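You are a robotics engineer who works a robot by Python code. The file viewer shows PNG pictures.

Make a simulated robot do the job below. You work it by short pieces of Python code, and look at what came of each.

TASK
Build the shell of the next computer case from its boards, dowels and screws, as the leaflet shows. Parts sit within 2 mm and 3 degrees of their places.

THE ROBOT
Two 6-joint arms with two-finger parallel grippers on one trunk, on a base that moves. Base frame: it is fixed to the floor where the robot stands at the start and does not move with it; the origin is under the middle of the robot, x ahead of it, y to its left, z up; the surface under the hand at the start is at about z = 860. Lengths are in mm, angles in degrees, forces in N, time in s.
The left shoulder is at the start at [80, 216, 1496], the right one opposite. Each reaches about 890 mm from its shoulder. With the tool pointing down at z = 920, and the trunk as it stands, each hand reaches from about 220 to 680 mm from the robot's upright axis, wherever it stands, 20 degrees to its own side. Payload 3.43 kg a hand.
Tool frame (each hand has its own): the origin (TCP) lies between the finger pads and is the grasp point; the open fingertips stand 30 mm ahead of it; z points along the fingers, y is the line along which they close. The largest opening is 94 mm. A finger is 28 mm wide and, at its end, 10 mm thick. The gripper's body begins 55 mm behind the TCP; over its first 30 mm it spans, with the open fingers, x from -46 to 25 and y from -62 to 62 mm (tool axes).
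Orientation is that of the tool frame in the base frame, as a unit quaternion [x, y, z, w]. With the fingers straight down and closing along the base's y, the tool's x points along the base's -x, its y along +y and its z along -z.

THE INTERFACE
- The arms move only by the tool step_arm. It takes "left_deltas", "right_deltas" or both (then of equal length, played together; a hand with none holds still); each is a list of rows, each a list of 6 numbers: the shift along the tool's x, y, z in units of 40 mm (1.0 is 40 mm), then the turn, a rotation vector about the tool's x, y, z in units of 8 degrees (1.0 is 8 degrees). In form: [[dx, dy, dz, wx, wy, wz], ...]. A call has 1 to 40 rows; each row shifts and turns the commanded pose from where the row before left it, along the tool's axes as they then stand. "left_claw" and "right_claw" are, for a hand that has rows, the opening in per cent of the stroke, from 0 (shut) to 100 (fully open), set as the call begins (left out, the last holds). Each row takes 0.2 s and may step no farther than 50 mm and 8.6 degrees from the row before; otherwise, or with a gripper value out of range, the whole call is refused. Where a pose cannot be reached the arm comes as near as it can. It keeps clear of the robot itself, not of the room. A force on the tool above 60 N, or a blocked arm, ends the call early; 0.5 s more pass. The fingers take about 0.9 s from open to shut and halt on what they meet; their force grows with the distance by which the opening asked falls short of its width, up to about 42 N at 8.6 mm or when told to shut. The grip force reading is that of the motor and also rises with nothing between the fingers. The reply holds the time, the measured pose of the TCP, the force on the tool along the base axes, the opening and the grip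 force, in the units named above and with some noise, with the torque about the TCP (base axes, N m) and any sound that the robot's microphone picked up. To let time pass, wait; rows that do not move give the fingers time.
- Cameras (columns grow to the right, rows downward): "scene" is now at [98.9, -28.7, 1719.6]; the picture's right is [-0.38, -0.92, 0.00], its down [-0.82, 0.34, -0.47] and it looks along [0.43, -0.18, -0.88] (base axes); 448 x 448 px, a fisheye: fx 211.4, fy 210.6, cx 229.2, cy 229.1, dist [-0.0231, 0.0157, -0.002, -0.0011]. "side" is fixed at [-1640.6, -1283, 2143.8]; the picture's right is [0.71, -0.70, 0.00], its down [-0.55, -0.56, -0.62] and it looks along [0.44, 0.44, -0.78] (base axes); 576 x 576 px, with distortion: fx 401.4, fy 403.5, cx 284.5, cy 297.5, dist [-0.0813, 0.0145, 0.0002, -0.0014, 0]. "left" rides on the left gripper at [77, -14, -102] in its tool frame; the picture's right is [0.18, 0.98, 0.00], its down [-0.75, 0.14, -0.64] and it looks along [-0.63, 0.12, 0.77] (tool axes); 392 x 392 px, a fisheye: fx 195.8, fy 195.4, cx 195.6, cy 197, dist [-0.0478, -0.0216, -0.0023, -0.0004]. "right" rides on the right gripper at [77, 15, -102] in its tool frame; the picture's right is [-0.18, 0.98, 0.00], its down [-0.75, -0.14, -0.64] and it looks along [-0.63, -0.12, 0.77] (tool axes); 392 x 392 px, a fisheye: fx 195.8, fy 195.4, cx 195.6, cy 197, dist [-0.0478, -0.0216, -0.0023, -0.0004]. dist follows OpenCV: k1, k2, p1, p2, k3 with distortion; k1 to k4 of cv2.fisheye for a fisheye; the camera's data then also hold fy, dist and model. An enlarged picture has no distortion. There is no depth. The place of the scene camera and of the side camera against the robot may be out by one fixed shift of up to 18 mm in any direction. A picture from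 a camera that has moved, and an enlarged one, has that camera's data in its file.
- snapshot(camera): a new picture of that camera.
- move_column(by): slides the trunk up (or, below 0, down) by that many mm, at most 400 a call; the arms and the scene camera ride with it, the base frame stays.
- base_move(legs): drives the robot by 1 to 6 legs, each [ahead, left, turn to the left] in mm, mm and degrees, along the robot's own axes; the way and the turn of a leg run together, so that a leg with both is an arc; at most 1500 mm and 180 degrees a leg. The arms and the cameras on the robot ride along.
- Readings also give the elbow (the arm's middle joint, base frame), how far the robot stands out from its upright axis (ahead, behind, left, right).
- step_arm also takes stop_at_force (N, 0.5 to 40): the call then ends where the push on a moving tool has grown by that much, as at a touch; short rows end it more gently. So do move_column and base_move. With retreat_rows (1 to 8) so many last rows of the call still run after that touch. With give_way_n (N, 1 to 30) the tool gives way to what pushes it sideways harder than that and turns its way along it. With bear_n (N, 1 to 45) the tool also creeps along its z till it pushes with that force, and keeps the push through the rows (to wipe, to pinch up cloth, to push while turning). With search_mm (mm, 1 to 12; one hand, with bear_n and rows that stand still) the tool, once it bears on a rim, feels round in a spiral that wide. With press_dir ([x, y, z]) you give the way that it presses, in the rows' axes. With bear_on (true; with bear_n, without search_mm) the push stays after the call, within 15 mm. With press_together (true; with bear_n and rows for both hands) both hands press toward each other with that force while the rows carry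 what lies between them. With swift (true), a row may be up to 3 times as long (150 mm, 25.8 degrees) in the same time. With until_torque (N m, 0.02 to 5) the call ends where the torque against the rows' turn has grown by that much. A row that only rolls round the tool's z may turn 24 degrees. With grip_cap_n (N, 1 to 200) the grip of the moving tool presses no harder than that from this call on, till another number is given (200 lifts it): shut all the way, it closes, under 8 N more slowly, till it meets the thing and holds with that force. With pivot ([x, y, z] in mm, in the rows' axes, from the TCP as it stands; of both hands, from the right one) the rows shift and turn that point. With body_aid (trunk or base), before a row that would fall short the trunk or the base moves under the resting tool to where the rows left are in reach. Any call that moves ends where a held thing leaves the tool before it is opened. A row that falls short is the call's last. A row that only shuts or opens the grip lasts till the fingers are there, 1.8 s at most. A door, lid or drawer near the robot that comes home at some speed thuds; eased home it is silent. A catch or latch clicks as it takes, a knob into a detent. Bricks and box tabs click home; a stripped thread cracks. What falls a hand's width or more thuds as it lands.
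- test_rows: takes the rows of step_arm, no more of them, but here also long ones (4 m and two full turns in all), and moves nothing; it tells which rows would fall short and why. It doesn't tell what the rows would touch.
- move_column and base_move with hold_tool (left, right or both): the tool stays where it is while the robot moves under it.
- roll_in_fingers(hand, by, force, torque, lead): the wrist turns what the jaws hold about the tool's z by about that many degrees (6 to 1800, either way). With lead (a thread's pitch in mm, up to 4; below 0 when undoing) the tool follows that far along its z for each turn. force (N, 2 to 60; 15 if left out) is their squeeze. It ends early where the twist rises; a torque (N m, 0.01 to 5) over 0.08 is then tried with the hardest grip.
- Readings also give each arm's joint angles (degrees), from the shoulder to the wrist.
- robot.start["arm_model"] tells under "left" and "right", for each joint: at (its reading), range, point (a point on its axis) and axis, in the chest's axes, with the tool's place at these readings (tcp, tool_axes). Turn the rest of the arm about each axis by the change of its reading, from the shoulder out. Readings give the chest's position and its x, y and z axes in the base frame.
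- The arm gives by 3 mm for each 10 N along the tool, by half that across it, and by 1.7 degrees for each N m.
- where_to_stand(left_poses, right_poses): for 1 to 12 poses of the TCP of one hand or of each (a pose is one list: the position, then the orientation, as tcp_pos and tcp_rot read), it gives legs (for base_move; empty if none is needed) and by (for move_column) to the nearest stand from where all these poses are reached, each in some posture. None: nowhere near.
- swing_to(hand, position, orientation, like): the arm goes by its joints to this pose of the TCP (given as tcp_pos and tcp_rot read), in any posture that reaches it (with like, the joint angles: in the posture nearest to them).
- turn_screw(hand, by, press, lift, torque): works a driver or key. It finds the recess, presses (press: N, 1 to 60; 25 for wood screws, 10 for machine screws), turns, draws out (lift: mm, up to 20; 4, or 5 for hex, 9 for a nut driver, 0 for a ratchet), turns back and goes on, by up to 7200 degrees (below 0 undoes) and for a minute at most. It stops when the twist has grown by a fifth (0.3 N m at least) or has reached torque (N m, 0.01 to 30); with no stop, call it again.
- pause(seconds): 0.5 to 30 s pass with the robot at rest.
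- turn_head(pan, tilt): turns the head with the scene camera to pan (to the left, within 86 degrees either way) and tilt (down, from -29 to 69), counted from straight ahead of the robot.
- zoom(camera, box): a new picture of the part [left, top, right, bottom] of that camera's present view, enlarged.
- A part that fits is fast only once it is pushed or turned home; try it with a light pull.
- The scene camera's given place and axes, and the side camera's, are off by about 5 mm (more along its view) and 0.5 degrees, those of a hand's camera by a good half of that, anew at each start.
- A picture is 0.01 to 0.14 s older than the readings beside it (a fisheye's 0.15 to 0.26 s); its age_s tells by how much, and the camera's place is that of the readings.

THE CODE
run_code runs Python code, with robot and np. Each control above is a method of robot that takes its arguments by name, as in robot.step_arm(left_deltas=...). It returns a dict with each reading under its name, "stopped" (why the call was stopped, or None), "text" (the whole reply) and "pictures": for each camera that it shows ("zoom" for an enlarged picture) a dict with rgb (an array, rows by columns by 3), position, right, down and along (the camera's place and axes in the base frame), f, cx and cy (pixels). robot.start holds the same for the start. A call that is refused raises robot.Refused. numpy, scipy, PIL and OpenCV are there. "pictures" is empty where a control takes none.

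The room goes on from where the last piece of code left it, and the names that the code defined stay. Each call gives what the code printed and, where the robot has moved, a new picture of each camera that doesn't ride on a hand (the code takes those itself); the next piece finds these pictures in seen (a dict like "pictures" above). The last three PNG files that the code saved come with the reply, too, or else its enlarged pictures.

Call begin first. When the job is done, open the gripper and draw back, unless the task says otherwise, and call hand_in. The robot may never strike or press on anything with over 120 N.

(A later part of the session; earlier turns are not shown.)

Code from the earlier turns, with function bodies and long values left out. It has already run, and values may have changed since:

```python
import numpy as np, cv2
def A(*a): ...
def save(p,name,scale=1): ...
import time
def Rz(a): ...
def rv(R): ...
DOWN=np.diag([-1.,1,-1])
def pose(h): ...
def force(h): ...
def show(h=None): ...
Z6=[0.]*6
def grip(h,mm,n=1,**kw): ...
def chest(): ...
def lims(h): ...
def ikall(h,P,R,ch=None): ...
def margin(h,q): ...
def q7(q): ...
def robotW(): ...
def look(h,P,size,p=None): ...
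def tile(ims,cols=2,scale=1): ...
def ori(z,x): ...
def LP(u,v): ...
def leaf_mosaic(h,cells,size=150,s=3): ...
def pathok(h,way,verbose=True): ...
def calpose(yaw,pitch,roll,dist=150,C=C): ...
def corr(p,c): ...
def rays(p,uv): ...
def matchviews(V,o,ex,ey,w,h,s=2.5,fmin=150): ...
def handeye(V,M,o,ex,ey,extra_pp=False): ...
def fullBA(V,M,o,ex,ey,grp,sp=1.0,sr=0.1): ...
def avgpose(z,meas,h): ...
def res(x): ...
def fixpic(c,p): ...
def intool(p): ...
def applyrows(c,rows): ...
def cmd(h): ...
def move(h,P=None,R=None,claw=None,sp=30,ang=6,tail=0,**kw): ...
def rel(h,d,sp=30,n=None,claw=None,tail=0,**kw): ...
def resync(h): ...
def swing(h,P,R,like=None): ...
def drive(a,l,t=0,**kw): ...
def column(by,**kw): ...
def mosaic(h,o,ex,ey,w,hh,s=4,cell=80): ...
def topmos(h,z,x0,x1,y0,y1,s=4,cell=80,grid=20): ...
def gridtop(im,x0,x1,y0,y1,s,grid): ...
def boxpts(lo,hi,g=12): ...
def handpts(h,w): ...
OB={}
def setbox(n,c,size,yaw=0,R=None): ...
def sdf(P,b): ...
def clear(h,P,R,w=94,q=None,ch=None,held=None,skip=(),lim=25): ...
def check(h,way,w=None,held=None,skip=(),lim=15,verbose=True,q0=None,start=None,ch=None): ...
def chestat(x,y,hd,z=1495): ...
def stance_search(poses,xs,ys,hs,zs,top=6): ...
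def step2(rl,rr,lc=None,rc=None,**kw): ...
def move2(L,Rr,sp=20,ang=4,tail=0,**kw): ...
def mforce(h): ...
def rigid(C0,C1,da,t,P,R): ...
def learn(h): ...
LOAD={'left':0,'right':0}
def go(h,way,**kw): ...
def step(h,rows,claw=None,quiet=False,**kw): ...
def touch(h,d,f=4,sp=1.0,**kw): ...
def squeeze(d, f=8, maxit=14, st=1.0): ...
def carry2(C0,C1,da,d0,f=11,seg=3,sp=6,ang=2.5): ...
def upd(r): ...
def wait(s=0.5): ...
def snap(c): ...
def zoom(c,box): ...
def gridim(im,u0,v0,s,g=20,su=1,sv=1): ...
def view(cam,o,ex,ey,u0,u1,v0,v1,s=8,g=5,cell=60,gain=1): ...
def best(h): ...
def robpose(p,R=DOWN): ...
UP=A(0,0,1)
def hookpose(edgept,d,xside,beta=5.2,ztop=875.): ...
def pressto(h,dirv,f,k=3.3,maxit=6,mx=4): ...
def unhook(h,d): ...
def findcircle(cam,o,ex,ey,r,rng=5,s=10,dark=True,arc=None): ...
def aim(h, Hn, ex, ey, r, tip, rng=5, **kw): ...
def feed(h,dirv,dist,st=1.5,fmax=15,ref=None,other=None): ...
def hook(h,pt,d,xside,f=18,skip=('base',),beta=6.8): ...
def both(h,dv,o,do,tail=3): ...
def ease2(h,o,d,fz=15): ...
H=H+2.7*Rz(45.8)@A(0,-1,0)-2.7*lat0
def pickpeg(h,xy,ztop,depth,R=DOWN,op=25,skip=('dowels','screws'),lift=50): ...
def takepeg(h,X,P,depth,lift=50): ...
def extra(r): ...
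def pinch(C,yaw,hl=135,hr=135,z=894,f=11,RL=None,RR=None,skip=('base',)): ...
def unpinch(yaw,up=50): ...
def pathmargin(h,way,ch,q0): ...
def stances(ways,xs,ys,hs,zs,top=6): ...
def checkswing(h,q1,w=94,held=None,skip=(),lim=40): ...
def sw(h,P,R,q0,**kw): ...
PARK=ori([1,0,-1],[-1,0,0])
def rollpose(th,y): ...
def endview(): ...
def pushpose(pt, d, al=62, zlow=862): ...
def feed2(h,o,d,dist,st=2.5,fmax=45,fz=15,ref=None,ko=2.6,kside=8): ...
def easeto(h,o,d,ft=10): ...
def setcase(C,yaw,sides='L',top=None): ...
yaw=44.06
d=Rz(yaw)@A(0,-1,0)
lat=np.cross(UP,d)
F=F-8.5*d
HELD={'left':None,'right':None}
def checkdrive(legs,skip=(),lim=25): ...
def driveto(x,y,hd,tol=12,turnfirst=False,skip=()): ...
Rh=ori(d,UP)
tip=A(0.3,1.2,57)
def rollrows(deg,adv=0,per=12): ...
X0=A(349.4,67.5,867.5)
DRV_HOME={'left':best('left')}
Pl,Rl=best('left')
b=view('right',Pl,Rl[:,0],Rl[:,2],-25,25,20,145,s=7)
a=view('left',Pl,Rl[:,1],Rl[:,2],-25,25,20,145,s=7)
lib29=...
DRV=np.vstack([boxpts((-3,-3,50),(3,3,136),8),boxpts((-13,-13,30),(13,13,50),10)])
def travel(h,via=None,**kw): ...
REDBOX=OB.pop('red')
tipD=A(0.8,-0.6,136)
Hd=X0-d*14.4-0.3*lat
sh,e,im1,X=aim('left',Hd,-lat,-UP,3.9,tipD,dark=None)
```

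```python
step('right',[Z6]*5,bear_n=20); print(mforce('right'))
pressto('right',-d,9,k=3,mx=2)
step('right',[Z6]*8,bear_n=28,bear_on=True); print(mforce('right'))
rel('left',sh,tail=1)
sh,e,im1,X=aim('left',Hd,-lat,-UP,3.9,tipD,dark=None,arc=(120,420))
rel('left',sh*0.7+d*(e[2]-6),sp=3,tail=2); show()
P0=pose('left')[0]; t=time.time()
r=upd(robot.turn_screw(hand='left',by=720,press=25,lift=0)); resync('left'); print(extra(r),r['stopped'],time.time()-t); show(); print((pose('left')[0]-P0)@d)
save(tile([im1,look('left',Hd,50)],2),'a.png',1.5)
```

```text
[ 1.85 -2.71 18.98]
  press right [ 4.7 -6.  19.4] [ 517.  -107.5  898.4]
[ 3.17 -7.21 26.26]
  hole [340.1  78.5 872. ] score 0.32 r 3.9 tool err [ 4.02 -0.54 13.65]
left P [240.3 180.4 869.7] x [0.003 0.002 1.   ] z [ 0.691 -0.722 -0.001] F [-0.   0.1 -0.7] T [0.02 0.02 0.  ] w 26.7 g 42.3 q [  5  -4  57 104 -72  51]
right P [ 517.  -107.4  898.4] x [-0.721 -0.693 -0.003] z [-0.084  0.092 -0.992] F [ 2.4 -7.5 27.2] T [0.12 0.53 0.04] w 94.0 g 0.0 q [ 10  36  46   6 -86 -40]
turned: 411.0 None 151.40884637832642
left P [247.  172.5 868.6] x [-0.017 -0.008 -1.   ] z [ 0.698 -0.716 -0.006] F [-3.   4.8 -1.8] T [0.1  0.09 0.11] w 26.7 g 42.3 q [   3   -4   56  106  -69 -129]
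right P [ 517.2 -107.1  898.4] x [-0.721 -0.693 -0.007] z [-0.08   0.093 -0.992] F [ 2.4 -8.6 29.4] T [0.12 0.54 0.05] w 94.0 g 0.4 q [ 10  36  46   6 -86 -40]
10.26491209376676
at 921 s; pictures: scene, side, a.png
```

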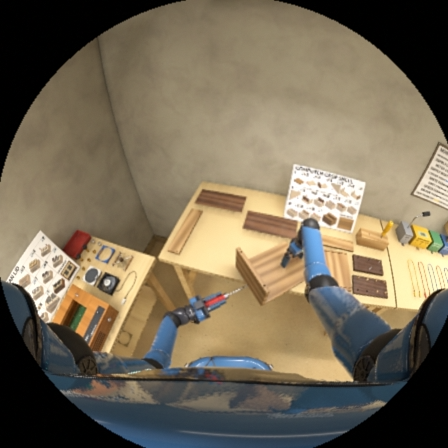

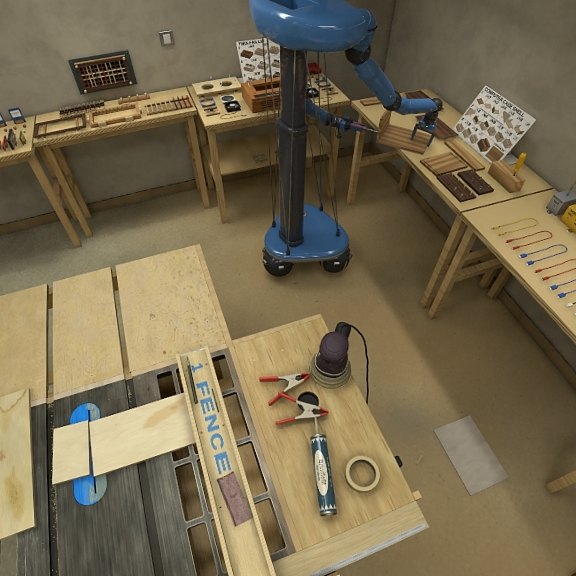

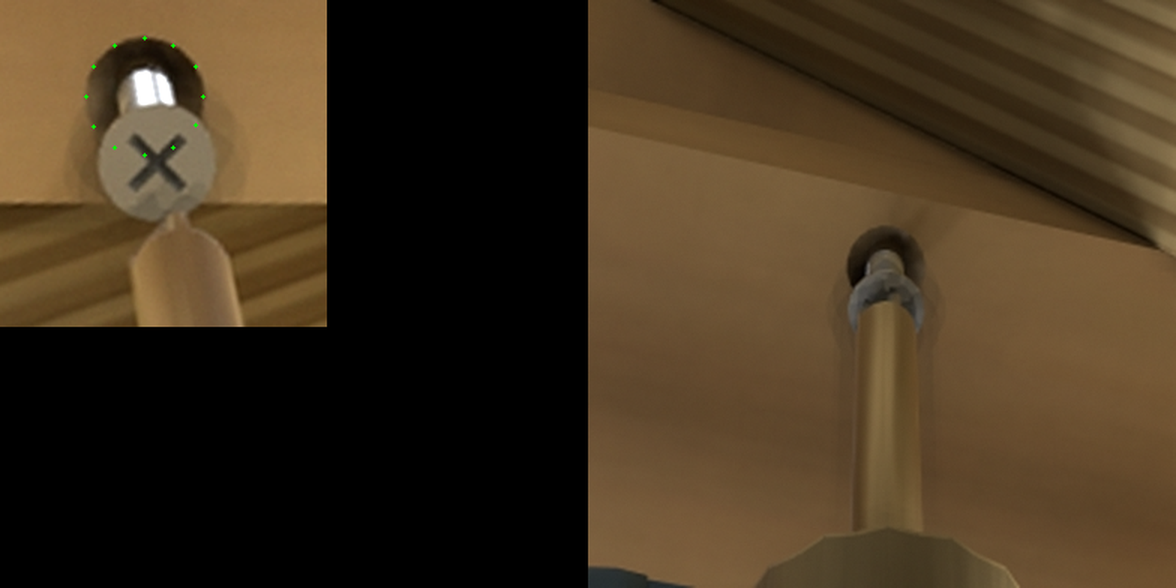

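```python
t=time.time()
r=upd(robot.turn_screw(hand='left',by=3600,press=25,lift=0)); resync('left'); print(extra(r),r['stopped'],time.time()-t); show(); print((pose('left')[0]-P0)@d)
save(look('left',Hd+8*d,40),'a.png',1.5)
```

```text
turned: 1051.0 None 149.08559155464172
left P [250.  167.6 867.9] x [-0.21  -0.208 -0.955] z [ 0.697 -0.717  0.003] F [-4.3  4.5 -1.4] T [0.11 0.12 0.01] w 26.7 g 41.6 q [   2   -3   55  108  -69 -114]
right P [ 517.5 -106.4  898.1] x [-0.72  -0.694 -0.007] z [-0.08   0.093 -0.992] F [ 5.7 -8.4 28.6] T [0.19 0.54 0.07] w 94.0 g 0.3 q [ 10  36  46   6 -86 -40]
15.868140845709451
at 974 s; pictures: scene, side, a.png
```

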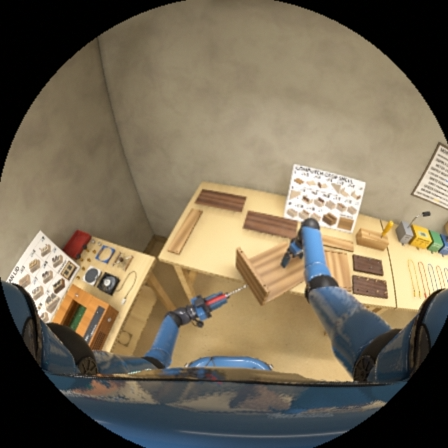

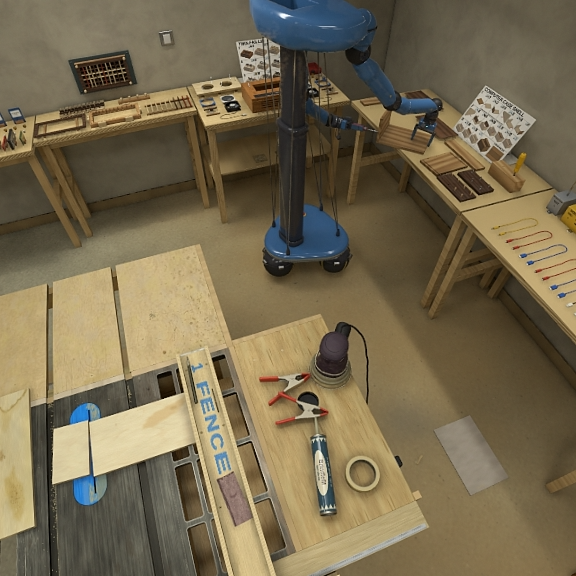

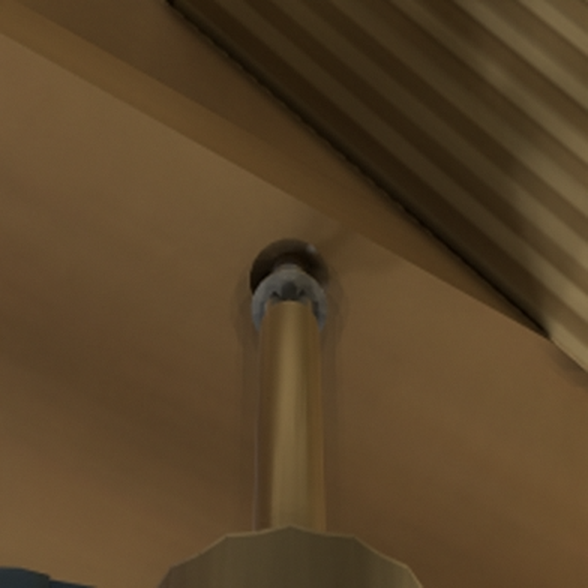

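```python
t=time.time()
r=upd(robot.turn_screw(hand='left',by=3600,press=25,lift=0)); resync('left'); print(extra(r),r['stopped'],time.time()-t); show(); print((pose('left')[0]-P0)@d)
save(look('left',Hd+12*d,40),'a.png',1.5)
```

```text
turned: 1220.0 None 141.76879715919495
left P [254.6 163.5 868.2] x [-0.433 -0.423 -0.795] z [ 0.7   -0.714 -0.001] F [-5.2  5.9 -2.7] T [0.08 0.11 0.06] w 26.7 g 41.8 q [  0  -3  55 109 -67 -94]
right P [ 518.1 -106.5  898.1] x [-0.719 -0.695 -0.007] z [-0.081  0.095 -0.992] F [ 6.  -8.2 28.7] T [0.29 0.58 0.07] w 94.0 g 0.1 q [ 10  36  46   6 -86 -40]
22.076957828264355
at 1029 s; pictures: scene, side, a.png
```

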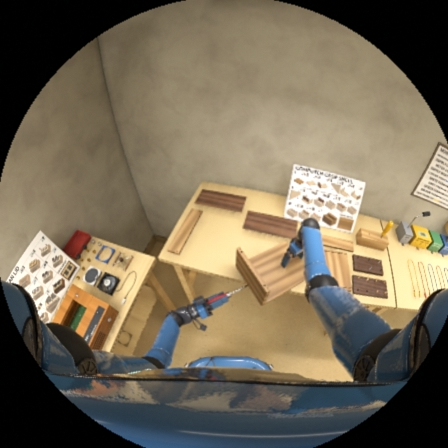

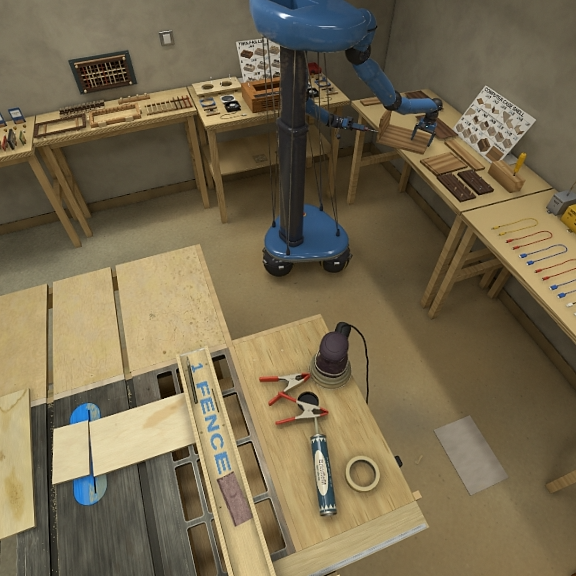

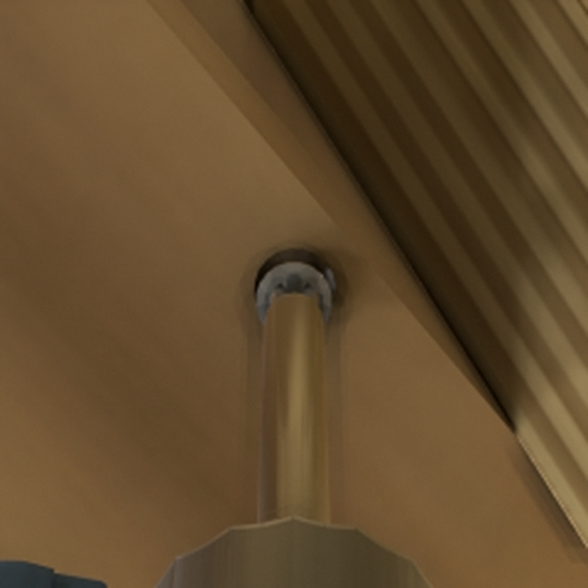

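```python
t=time.time()
r=upd(robot.turn_screw(hand='left',by=1000,press=25,lift=0)); resync('left'); print(extra(r),r['stopped'],time.time()-t); show(); print((pose('left')[0]-P0)@d)
save(look('left',Hd+15*d,40),'a.png',1.5)
```

```text
turned: 770.0 | stopped: the twist has grown the twist has grown 107.0321433544159
left P [257.1 160.6 867.5] x [-0.106 -0.114  0.988] z [ 0.704 -0.71  -0.007] F [-4.2  5.  -1.5] T [0.02 0.02 0.11] w 26.6 g 42.0 q [  0  -3  56 109 -66  40]
right P [ 517.5 -107.3  899.2] x [-0.719 -0.695 -0.007] z [-0.081  0.095 -0.992] F [ 7.3 -8.3 28.7] T [0.32 0.57 0.12] w 94.1 g 0.6 q [ 10  36  46   6 -86 -40]
25.93135043806861
at 1069 s; pictures: scene, side, a.png
```

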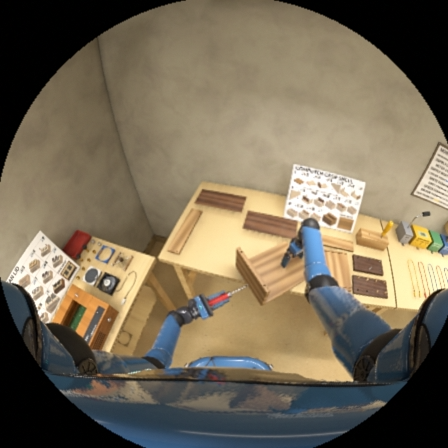

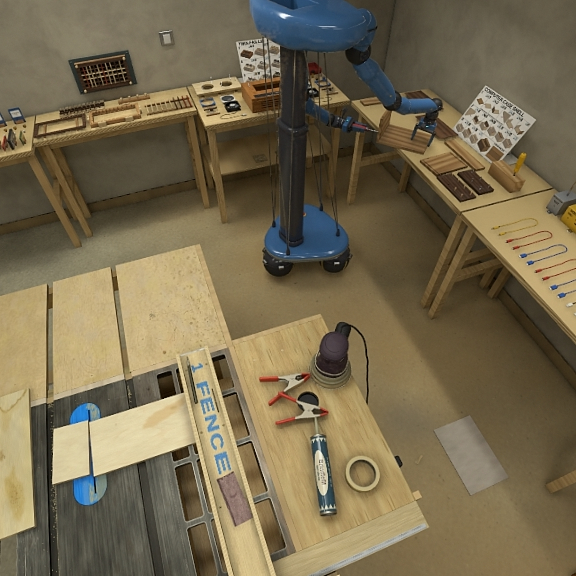

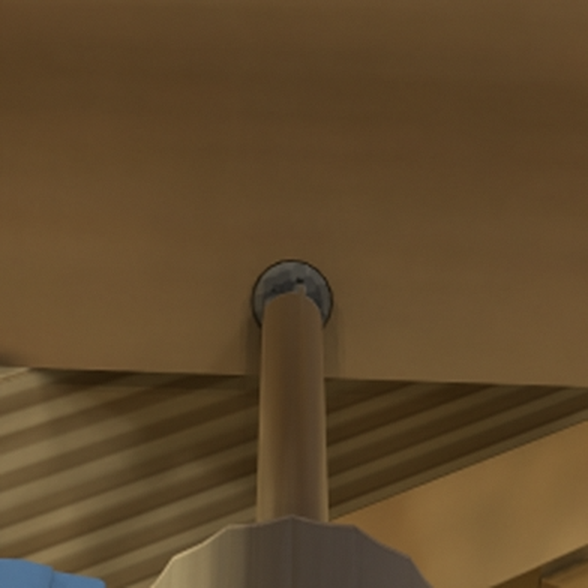

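```python
rel('left',-d*30,sp=4,tail=1)
a=view('left',X0+2.2*d,-lat,-UP,-12,12,-12,12,s=20,g=2); save(a,'a.png')
resync('right'); wait(); print(mforce('right'))
pressto('right',-d,1,k=3,mx=2); pressto('right',-UP,3,k=4.5,mx=3); unhook('right',d)
go('left',[(Hd-d*(136+25)+A(0,0,40),ori(d-UP*0.1,UP-lat*0.5)),(A(220,250,1000),ori(d*0.7+A(0.3,0,0)-UP*0.5,-lat-UP*0.2))],held=DRV); travel('left')
travel('right',via=[(A(480,-150,1020),ori([0.3,0,-1],[-1,-0.3,0]))])
column(45); driveto(23,-412,-39,turnfirst=True)
Ph,Rd=DRV_HOME['left']
go('left',[(A(620,-480,1140),ori([0.5,-0.3,-1],[-1,1,0])),(A(735,-505,1110),ori([0.1,0,-1],[0,1,0])),(Ph+A(0,0,86),Rd)],held=DRV)
sh,e,im1,X=aim('left',A(754,-532.5,931.4),A(0,-1,0),A(-1,0,0),5,tipD); save(tile([im1,look('left',A(754,-532.5,931.4),50)],2),'b.png',1.5)
```

```text
[ 5.61 -7.28 27.64]
  press right [-0.8 -2.1 27.6] [ 517.7 -107.2  899.2]
  press right [ 3.8 -0.4  4.4] [ 517.6 -106.2  897.6]
  off target right [-2.7  4.  -1.9] [-0.1  0.2  0. ]
  left path margin 30, end [ 13. -22. 117.  57. -67.   3.] {}
  left path margin 18, end [ -0. -18. 128.  -0. -44.   0.] {}
  right path margin 16, end [ -0.  -7. 131.  -0. -78.   0.] {}
  chest [-144.22   15.84 1498.8 ] None 
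  base [  26.3 -411.8  -39. ]
  left path margin 5, end [  15.   41.   64.    0. -105.  -66.] {}
  hole [ 753.  -531.9  931.4] score 0.24 r 4.8 tool err [-2.8  -0.8  20.02]
at 1107 s; pictures: scene, side, a.png, b.png
```

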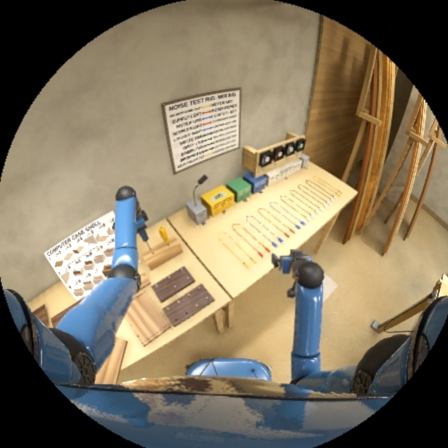

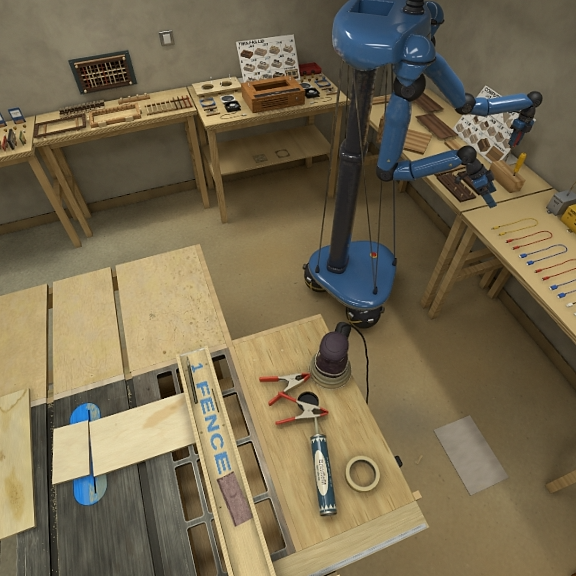

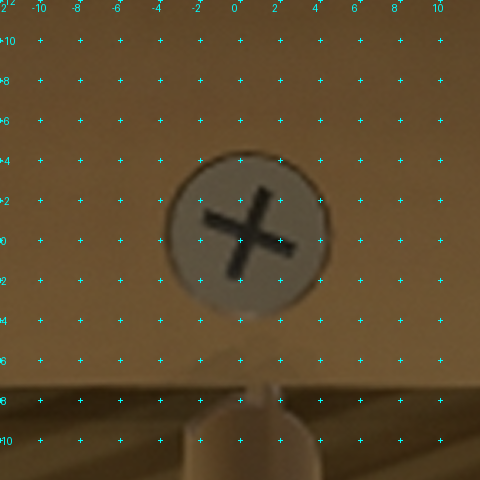

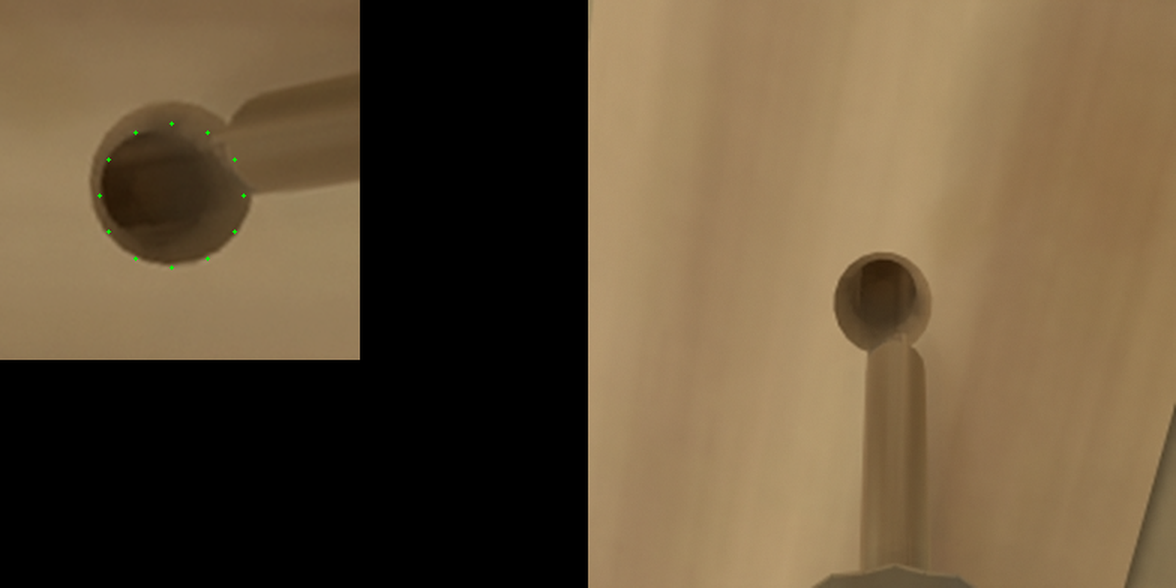

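```python
rel('left',sh+A(0.8,0,0),tail=1)
r=rel('left',[0,0,-78],sp=5,stop_at_force=6); show('left')
touch('left',[0,0,-12],3,sp=0.8)
grip('left',48,n=3); HELD['left']=None; LOAD['left']=0
rel('left',[0,0,105],sp=10,tail=1); OB['red']=REDBOX; show('left')
a=topmos('left',1058.3,734,774,-552,-512,s=10,grid=5); save(a,'a.png')
```

```text
left P [ 754.3 -532.6 1009.9] x [-0.003  1.    -0.   ] z [-0.007 -0.    -1.   ] F [ 0.6 -0.5 -0.9] T [-0.01  0.03  0.02] w 26.7 g 41.9 q [ 14  41  50   0 -91 -65]
  touch left stopped in row 14  [ 754.2 -533.5 1001.6] [-0.7  0.6  0.7] 
left P [ 752.9 -534.  1106.5] x [-0.003  1.     0.001] z [-0.009  0.001 -1.   ] F [-1.3  0.2 -0.5] T [ 0.02 -0.   -0.04] w 47.6 g 0.1 q [  14   41   66    0 -108  -65]
at 1118 s; pictures: scene, side, a.png
```

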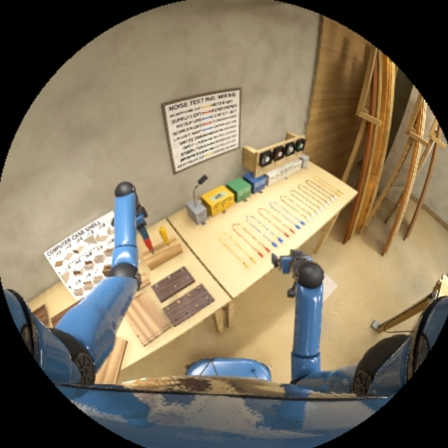

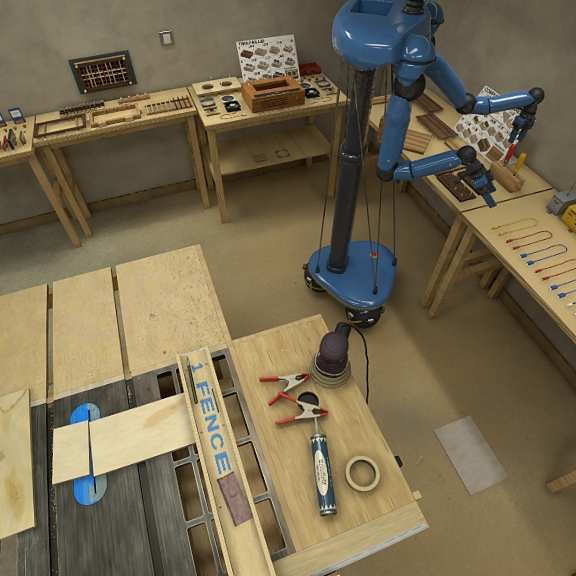

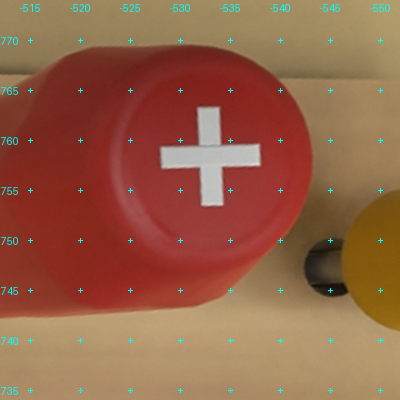

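```python
setbox('red',[757,-533,995],[30,32,128]); REDBOX=OB['red']
travel('left',via=[(A(620,-480,1140),ori([0.5,-0.3,-1],[-1,1,0]))])
C0=F-135*d; C1=A(411,-45,867.5); print(C0)
Pp,Rp=pushpose(C0-150*d,d); Pr,Rr=A(*(C0+144*d)[:2],894),Rz(yaw)@DOWN
ts=np.linspace(0,1,5)
out=stances([('left',[rigid(C0,C1,-45-yaw,t,Pp,Rp) for t in ts],[[-30,-10,100,5,-60,-13]]),('right',[rigid(C0,C1,-45-yaw,t,Pr,Rr) for t in ts],[[0,20,70,0,-80,-40]])],[-120,-70,-20],[-60,10,80,150],[-15,0],[1495],4)
d2=Rz(-45)@A(0,1,0); lat2=np.cross(UP,d2); E2=C1-135*d2; F2=C1+150*d2; Rh2=ori(d2,UP)
out=stances([('left',[pushpose(F2+s_*lat2,-d2) for s_ in (-50,50)],[[0,40,50,20,-100,-140]]),('right',[(E2+s_*lat2-k*d2,Rh2) for s_,k in ((-60,80),(-60,35),(60,35),(60,80))],[[0,0,60,-110,-60,-45]])],[-160,-110,-60,-10],[-100,-30,40,110],[-45,-30,-15],[1450,1495],6)
```

```text
left path margin 5, end [ -1.  -7. 131.  -0. -78.   0.] {}
[452.21 -41.77 867.5 ]
(9, -20, 80, -15, 1495) [(array([-22., -26., 108.,   5., -55., -11.]), array([   1.,   29.,   45.,   24.,  -90., -125.])), (array([-15.,  42.,  27.,   0., -68., -44.]), array([-15.,  -7.,  98.,   0., -91.,  45.]))]
(3, -20, 150, -15, 1495) [(array([-36., -18., 103.,  -3., -57.,   6.]), array([  -6.,   36.,   33.,   26.,  -82., -120.])), (array([ -8.,  45.,  21.,   0., -66., -51.]), array([ -3.,  -6.,  97.,   0., -91.,  33.]))]
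(1, -20, 10, -15, 1495) [(array([ -1., -30., 111.,  16., -57., -36.]), array([   9.,   26.,   50.,   21.,  -95., -131.])), (array([-23.,  45.,  19.,   0., -65., -36.]), array([-28.,  -6.,  97.,   0., -91.,  58.]))]
(7, -10, 110, -30, 1450) [(array([  13.,   24.,   63.,   25.,  -99., -117.]), array([  20.,    8.,   85.,   24., -108., -120.])), (array([  23.,   15.,   33.,  -95.,   96., -133.]), array([  27.,   -8.,   62.,  -97.,   99., -127.]))]
(5, -60, 40, -30, 1450) [(array([  22.,   31.,   51.,   22.,  -99., -127.]), array([  30.,   16.,   75.,   21., -110., -131.])), (array([   8.,   11.,   39.,  -85.,   85., -131.]), array([   4.,  -10.,   64.,  -83.,   81., -127.]))]
at 1121 s; pictures: scene, side
```

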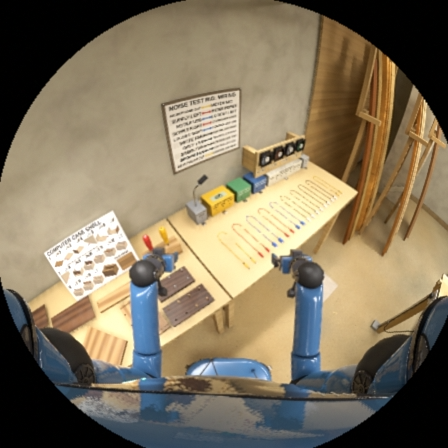

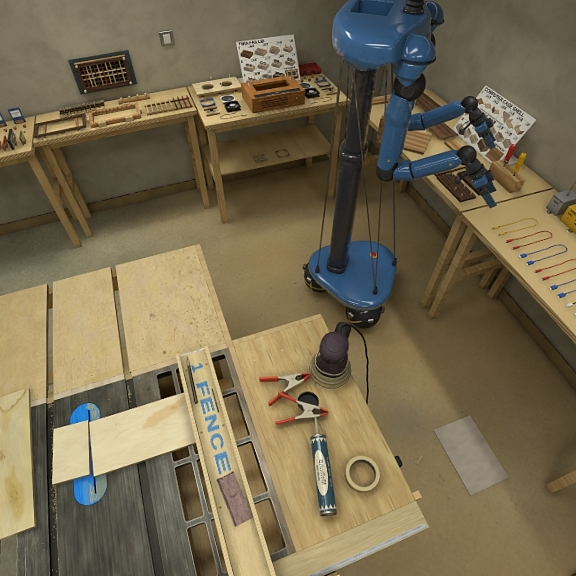

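```python
lib30 = r'''
def evalstance(ways,v):
    ch=chestat(*v); m=999; Q=[]
    for h,way,q0s in ways:
        b=max((pathmargin(h,[(np.array(P,float),R) for P,R in way],ch,q0) for q0 in q0s),key=lambda t:t[0]); m=min(m,b[0]); Q.append(b[1])
        if m<0: return -1,None
    return m,Q
def optstance(ways,lo,hi,n=120,seeds=(),seed=0):
    rg=np.random.default_rng(seed); lo=np.array(lo,float); hi=np.array(hi,float); bestv=None; bm=-1; bq=None
    cand=[np.array(s,float) for s in seeds]
    for i in range(n):
        if cand: v=cand.pop()
        elif bestv is None or rg.random()<0.2: v=lo+(hi-lo)*rg.random(4)
        else: v=np.clip(bestv+(hi-lo)*rg.normal(size=4)*0.12,lo,hi)
        m,Q=evalstance(ways,v)
        if m>bm: bm,bestv,bq=m,v,Q
    if bestv is None: print('none'); return None
    print('margin %.0f'%bm,bestv.round(0),[(q[0].round(0),q[-1].round(0)) for q in bq]); return bestv
'''
open('lib30.py','w').write(lib30); exec(lib30)
t=time.time()
W1=[('left',[rigid(C0,C1,-45-yaw,t,Pp,Rp) for t in ts],[[-30,-10,100,5,-60,-13]]),('right',[rigid(C0,C1,-45-yaw,t,Pr,Rr) for t in ts],[[0,20,70,0,-80,-40]])]
optstance(W1,[-100,-100,-30,1380],[50,160,20,1500],80,[(-20,80,-15,1495)])
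W2=[('left',[pushpose(F2+s_*lat2,-d2) for s_ in (-50,50)],[[0,40,50,20,-100,-140]]),('right',[(E2+s_*lat2-k*d2,Rh2) for s_,k in ((-60,80),(-60,35),(60,35),(60,80))],[[0,0,60,-110,-60,-45],[0,0,60,-90,90,-130]])]
optstance(W2,[-200,-200,-60,1380],[40,160,10,1500],120,[(-10,110,-30,1450)]); print(time.time()-t)
```

```text
margin 25 [  22.  129.  -10. 1500.] [(array([-44., -21., 105.,  -5., -56.,  10.]), array([ -11.,   28.,   46.,   25.,  -87., -118.])), (array([ -5.,  25.,  56.,   0., -81., -50.]), array([  1., -16., 105.,   0., -89.,  34.]))]
margin 11 [ -27.   44.  -14. 1462.] [(array([   1.,   39.,   34.,   23.,  -89., -126.]), array([   8.,   19.,   67.,   22., -104., -127.])), (array([  38.,   -0.,   50.,  -94.,   95., -130.]), array([  43.,  -18.,   66.,  -98.,   99., -132.]))]
78.63761830329895
at 1121 s; pictures: none, as the robot has not moved
```

```python
driveto(10,125,-10)
d=Rz(yaw)@A(0,-1,0); lat=np.cross(UP,d); setcase(C0,yaw)
Pp,Rp=pushpose(C0-150*d,d,zlow=863); Pr,Rr=A(*(C0+144*d)[:2],894),Rz(yaw)@DOWN
go('left',[(A(400,300,1050),ori([0.5,-0.3,-1],[-1,0.5,0])),(Pp-d*60+A(0,0,60),Rp),(Pp-d*8,Rp)],claw=100)
go('right',[(Pr+d*8+A(0,0,100),Rr),(Pr+d*8+A(0,0,40),Rr)],claw=0,w=94); go('right',[(Pr+d*8,Rr)],sp=8,stop_at_force=6)
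move2((Pp-d*2.5,Rp),(Pr+d*2.5,Rr),sp=2,tail=3); squeeze(d,13)
for h in ('left','right'): check(h,[rigid(C0,C1,-45-yaw,t,*cmd(h)) for t in (0.25,0.5,0.75,1)],skip=('base','sideL'))
carry2(C0,C1,-45-yaw,d,f=14,seg=6); show()
yaw=-45; d=Rz(yaw)@A(0,-1,0); setcase(C1,yaw)
move2((cmd('left')[0]-d*12,cmd('left')[1]),(cmd('right')[0]+d*12,cmd('right')[1]),sp=2,tail=1)
save(look('scene',C1+A(0,0,40),460),'b.png',2)
```

```text
base [ 16.8 125.2  -9.4]
  left path margin 11, end [-43. -22. 106.  -4. -56.   8.] {'tips-table': 4.9, 'tips-sideL': 8.0}
  right path margin 16, end [ -4.  25.  64.   0. -88. -50.] {}
  right path margin 31, end [ -3.  27.  53.   0. -80. -50.] {'tips-base': 7.0, 'tips-table': 4.0}
  squeeze 9 [-6.8  6.7 -0.2] [ 6.7 -8.  -1.7] gap 318.5
  left path margin 27, end [ -12.   29.   45.   25.  -87. -118.] {'tips-table': 3.0}
  right path margin 25, end [  1. -15. 105.  -0. -89.  35.] {'tips-table': 4.0}
  squeeze 0 [-6.6 11.   0.4] [  4.8 -11.8  -1.5] gap 319.7
  squeeze 0 [-3.7 13.   0.2] [  2.4 -12.8   1.6] gap 318.2
  squeeze 0 [-0.4 13.6 -0.2] [ -0.  -13.2   0.6] gap 318.2
  squeeze 0 [ 3.4 12.9 -0.3] [ -3.  -13.    0.8] gap 319.6
  squeeze 0 [ 5.7 10.3 -0.2] [ -4.6 -10.5   4.4] gap 318.9
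  squeeze 0 [ 7.6  8.2 -0.2] [-7.2 -9.6  5.8] gap 318.7
left P [537.2  78.4 896.8] x [ 0.615  0.642 -0.458] z [-0.315 -0.333 -0.889] F [7.9 8.1 0.6] T [ 0.2  -0.16  0.5 ] w 94.0 g 0.1 q [ -11   29   46   25  -86 -117]
right P [ 310.7 -145.8  894.1] x [-0.709  0.705  0.001] z [-0.01  -0.008 -1.   ] F [ -6.2 -11.2   7.2] T [-0.16  0.15  0.11] w 0.0 g 31.5 q [  1 -15 105  -1 -90  34]
at 1159 s; pictures: scene, side, b.png
```

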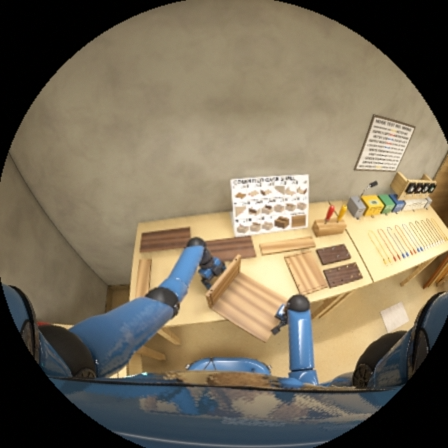

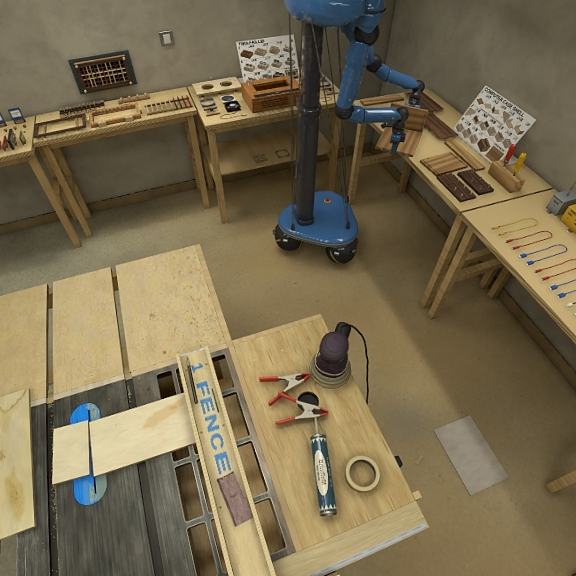

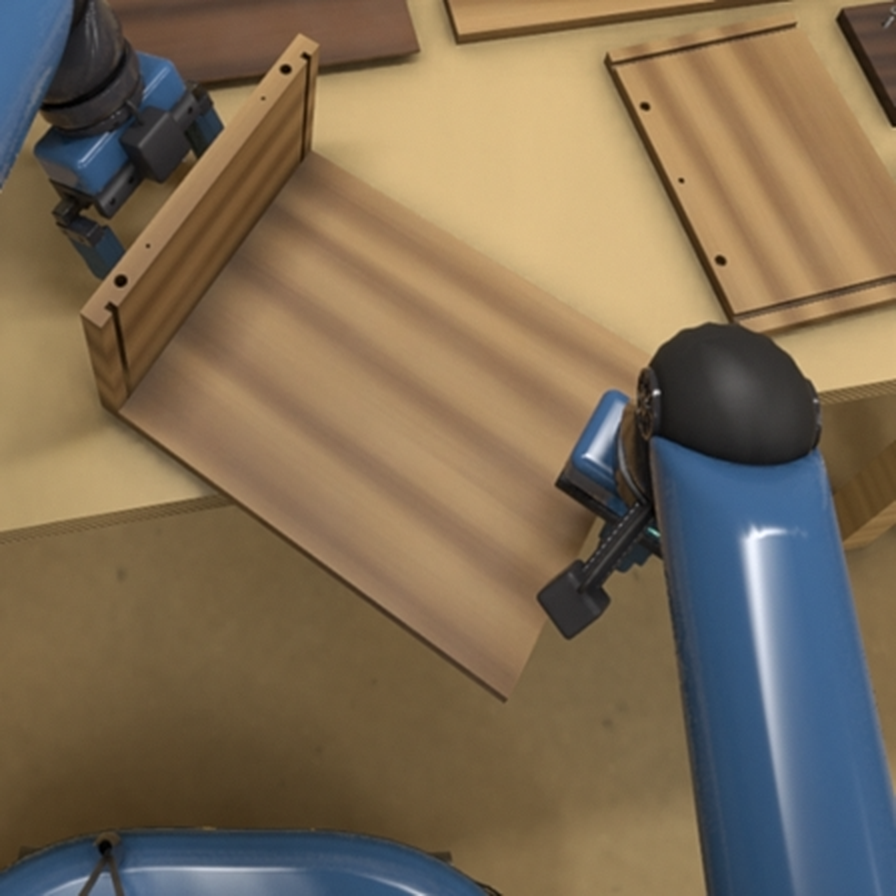

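```python
d2=-d; lat2=np.cross(UP,d2)
go('left',[(cmd('left')[0]+d2*25+A(0,0,40),cmd('left')[1]),(A(560,160,1040),ori([0.1,-0.2,-1],[0,1,0]))]); travel('left')
go('right',[(cmd('right')[0]+A(0,0,45),cmd('right')[1])]); go('right',[(A(345,-135,960),Rz(45)@DOWN)],claw=100)
E2=C1-135*d2
a=view('right',A(E2[0],E2[1],875),-lat2,-d2,-125,125,-25,15,s=4,g=10)
go('right',[(A(400,-160,975),Rz(-45)@DOWN)])
b=view('right',A(E2[0],E2[1],875),-lat2,-d2,-125,125,-25,15,s=4,g=10)
save(np.vstack([a,b]),'a.png')
```

```text
left path margin 12, end [  -8.   13.   99.    9. -103.  -71.] {}
  left path margin 14, end [ -0.  -7. 131.  -0. -78.   0.] {}
  right path margin 18, end [  3. -17. 114.   0. -97.  33.] {'tips-base': 13.2}
  right path margin 13, end [  -2.  -11.  113.   -0. -102.  -52.] {}
  right path margin 10, end [   1.   -1.  106.   -0. -105.   35.] {}
at 1174 s; pictures: scene, side, a.png
```

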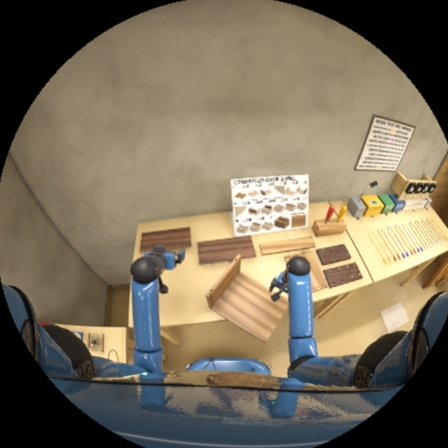

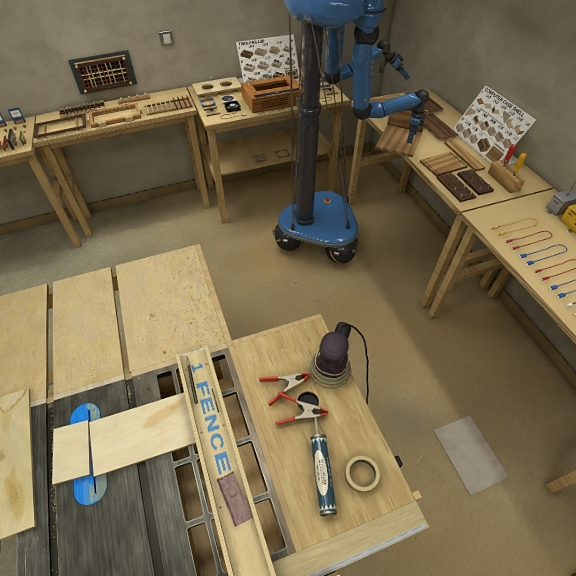

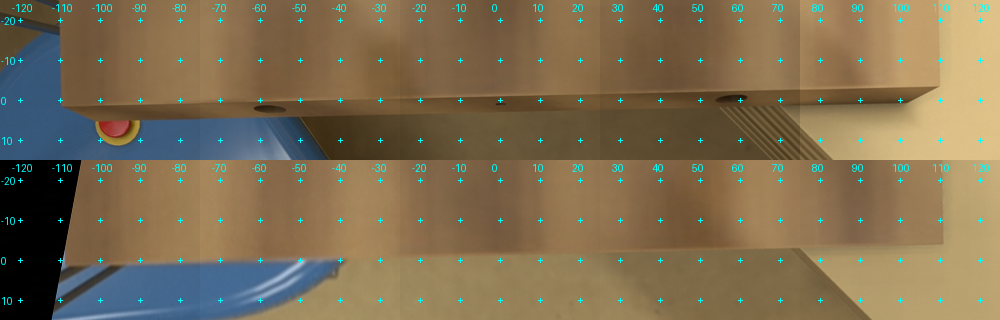

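```python
E2=E2+1.2*d2-0.3*lat2; yaw=-43.65; d2=Rz(yaw)@A(0,1,0); lat2=np.cross(UP,d2); C=E2+135*d2; F2=E2+285*d2; setcase(C,yaw); Rh2=ori(d2,UP); print(E2,C)
travel('right'); driveto(-20,-100,-14)
X,P,im=pickpeg('right',(431.3,-565),892.5,13); a=takepeg('right',X,P,13)
save(tile([im,a],2),'a.png'); show('right')
```

```text
[ 316.6  -139.82  867.5 ] [409.79 -42.14 867.5 ]
  right path margin 12, end [  0.  -7. 131.   0. -78.  -0.] {}
  base [-20.9 -94.1 -14.2]
  right path margin 20, end [ 16.  22.  71.   0. -94. -30.] {}
  right path margin 26, end [ 15.  23.  66.  -0. -89. -29.] {}
  top at [ 430.6 -565.3  892.5] tool [-0.5 -0.  40.3] score 0.18
  closed 6.0 [ 0.8 -0.6 -0.3]
right P [ 430.1 -565.3  959.6] x [-1.    -0.003  0.   ] z [-0.     0.002 -1.   ] F [ 0.3  0.9 -0.3] T [-0.03 -0.    0.02] w 6.0 g 42.1 q [ 15  22  72   0 -95 -30]
at 1190 s; pictures: scene, side, a.png
```

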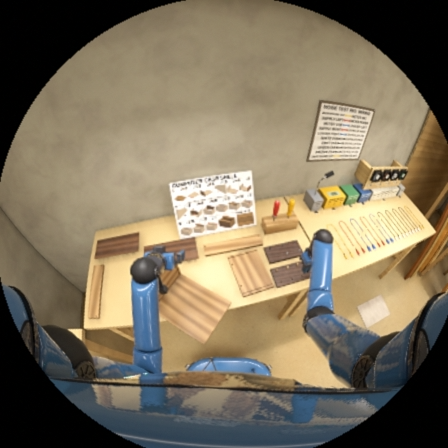

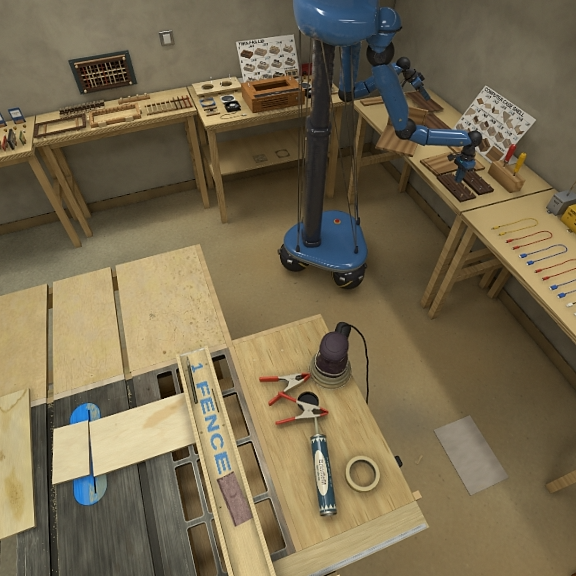

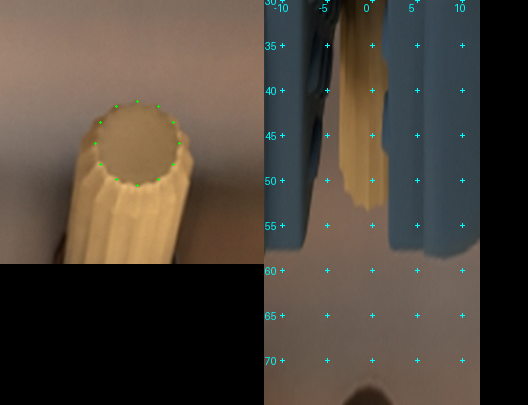

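```python
def stance_for(s_,seed):
    Wy=[('left',[pushpose(F2+np.sign(s_)*50*lat2,-d2)],[[0,40,50,20,-100,-140]]),('right',[(E2+s_*lat2-k*d2,Rh2) for k in (80,35)],[[0,0,60,-110,-60,-45]])]
    return optstance(Wy,[-200,-200,-60,1380],[40,160,10,1500],70,[seed])
vo=stance_for(60,(-27,44,-14,1462)); vi=stance_for(-60,(-27,44,-14,1462))
```

```text
margin 18 [-173.   84.  -23. 1409.] [(array([  17.,   43.,   37.,   22.,  -97., -128.]), array([  17.,   43.,   37.,   22.,  -97., -128.])), (array([   8.,    1.,   62.,  -84.,   79., -118.]), array([   0.,    3.,   59.,  -80.,   72., -120.]))]
margin 18 [ -63.  160.  -25. 1401.] [(array([   4.,   39.,   45.,   26.,  -95., -113.]), array([   4.,   39.,   45.,   26.,  -95., -113.])), (array([  28.,   19.,   37.,  -95.,   97., -123.]), array([  21.,   18.,   39.,  -91.,   92., -122.]))]
at 1190 s; pictures: none, as the robot has not moved
```

```python
lib31 = r'''
def backing(h,pt,d,via=None):
    # fingertips against an upright face at pt; d is the push that they back
    P,R=pushpose(pt,-d,zlow=862.5)
    go(h,(via or [])+[(P+d*45+A(0,0,130),R),(P+d*20+A(0,0,20),R)],claw=100); go(h,[(P+d*6,R)],sp=6,stop_at_force=6)
    rel(h,-d*2.5,sp=2,tail=3)
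    for i in range(8):
        if mforce(h)@d>1.2: break
        rel(h,-d*0.9,tail=3)
    print('  backing at %.1f'%((pose(h)[0]-P)@d),mforce(h).round(1))
def unback(h,d):
    P,R=cmd(h); go(h,[(P+d*10,R),(P+d*22+A(0,0,20),R),(P+d*45+A(0,0,130),R)],sp=12,skip=('table',))
def lineup(h,H,d,tip,r=4,**kw):
    lat=np.cross(UP,d)
    sh,e,im1,X=aim(h,H,-lat,-UP,r,tip,**kw); rel(h,sh+d*(e[2]-19),sp=4,tail=1)
    sh,e,im2,X=aim(h,H,-lat,-UP,r,tip,**kw)
    return sh,e,tile([im1,im2,look(h,H,50)],3)
'''
open('lib31.py','w').write(lib31); exec(lib31)
travel('right'); driveto(-150,90,-23); column(-85)
backing('left',F2+50*lat2,d2,via=[(A(480,230,1060),ori([0.3,-0.2,-1],[-0.3,1,0]))])
H=E2+60*lat2
go('right',[(A(230,-280,960),ori(d2-UP*1.2,lat2)),(H-d2*95+A(0,0,40),ori(d2-UP*0.6,d2+UP)),(H-d2*(47.5+26),Rh2)],tail=2)
tip=A(0.3,0.1,47.5); sh,e,im=lineup('right',H,d2,tip); save(im,'a.png'); show()
```

```text
right path margin 16, end [ -0.  -7. 131.  -0. -78.   0.] {}
  base [-147.5   91.8  -22.9]
  chest [-147.39   89.4  1412.8 ] None 
  path fails near [ 495.  204. 1049.] [  24.   23.  101.   21. -115.  -85.] 5.1
Traceback (most recent call last):
  File "code105", line 22, in <module>
    backing('left',F2+50*lat2,d2,via=[(A(480,230,1060),ori([0.3,-0.2,-1],[-0.3,1,0]))])
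    ~~~~~~~^^^^^^^^^^^^^^^^^^^^^^^^^^^^^^^^^^^^^^^^^^^^^^^^^^^^^^^^^^^^^^^^^^^^^^^^^^^^
RuntimeError: path not clear
at 1196 s; pictures: scene, side
```

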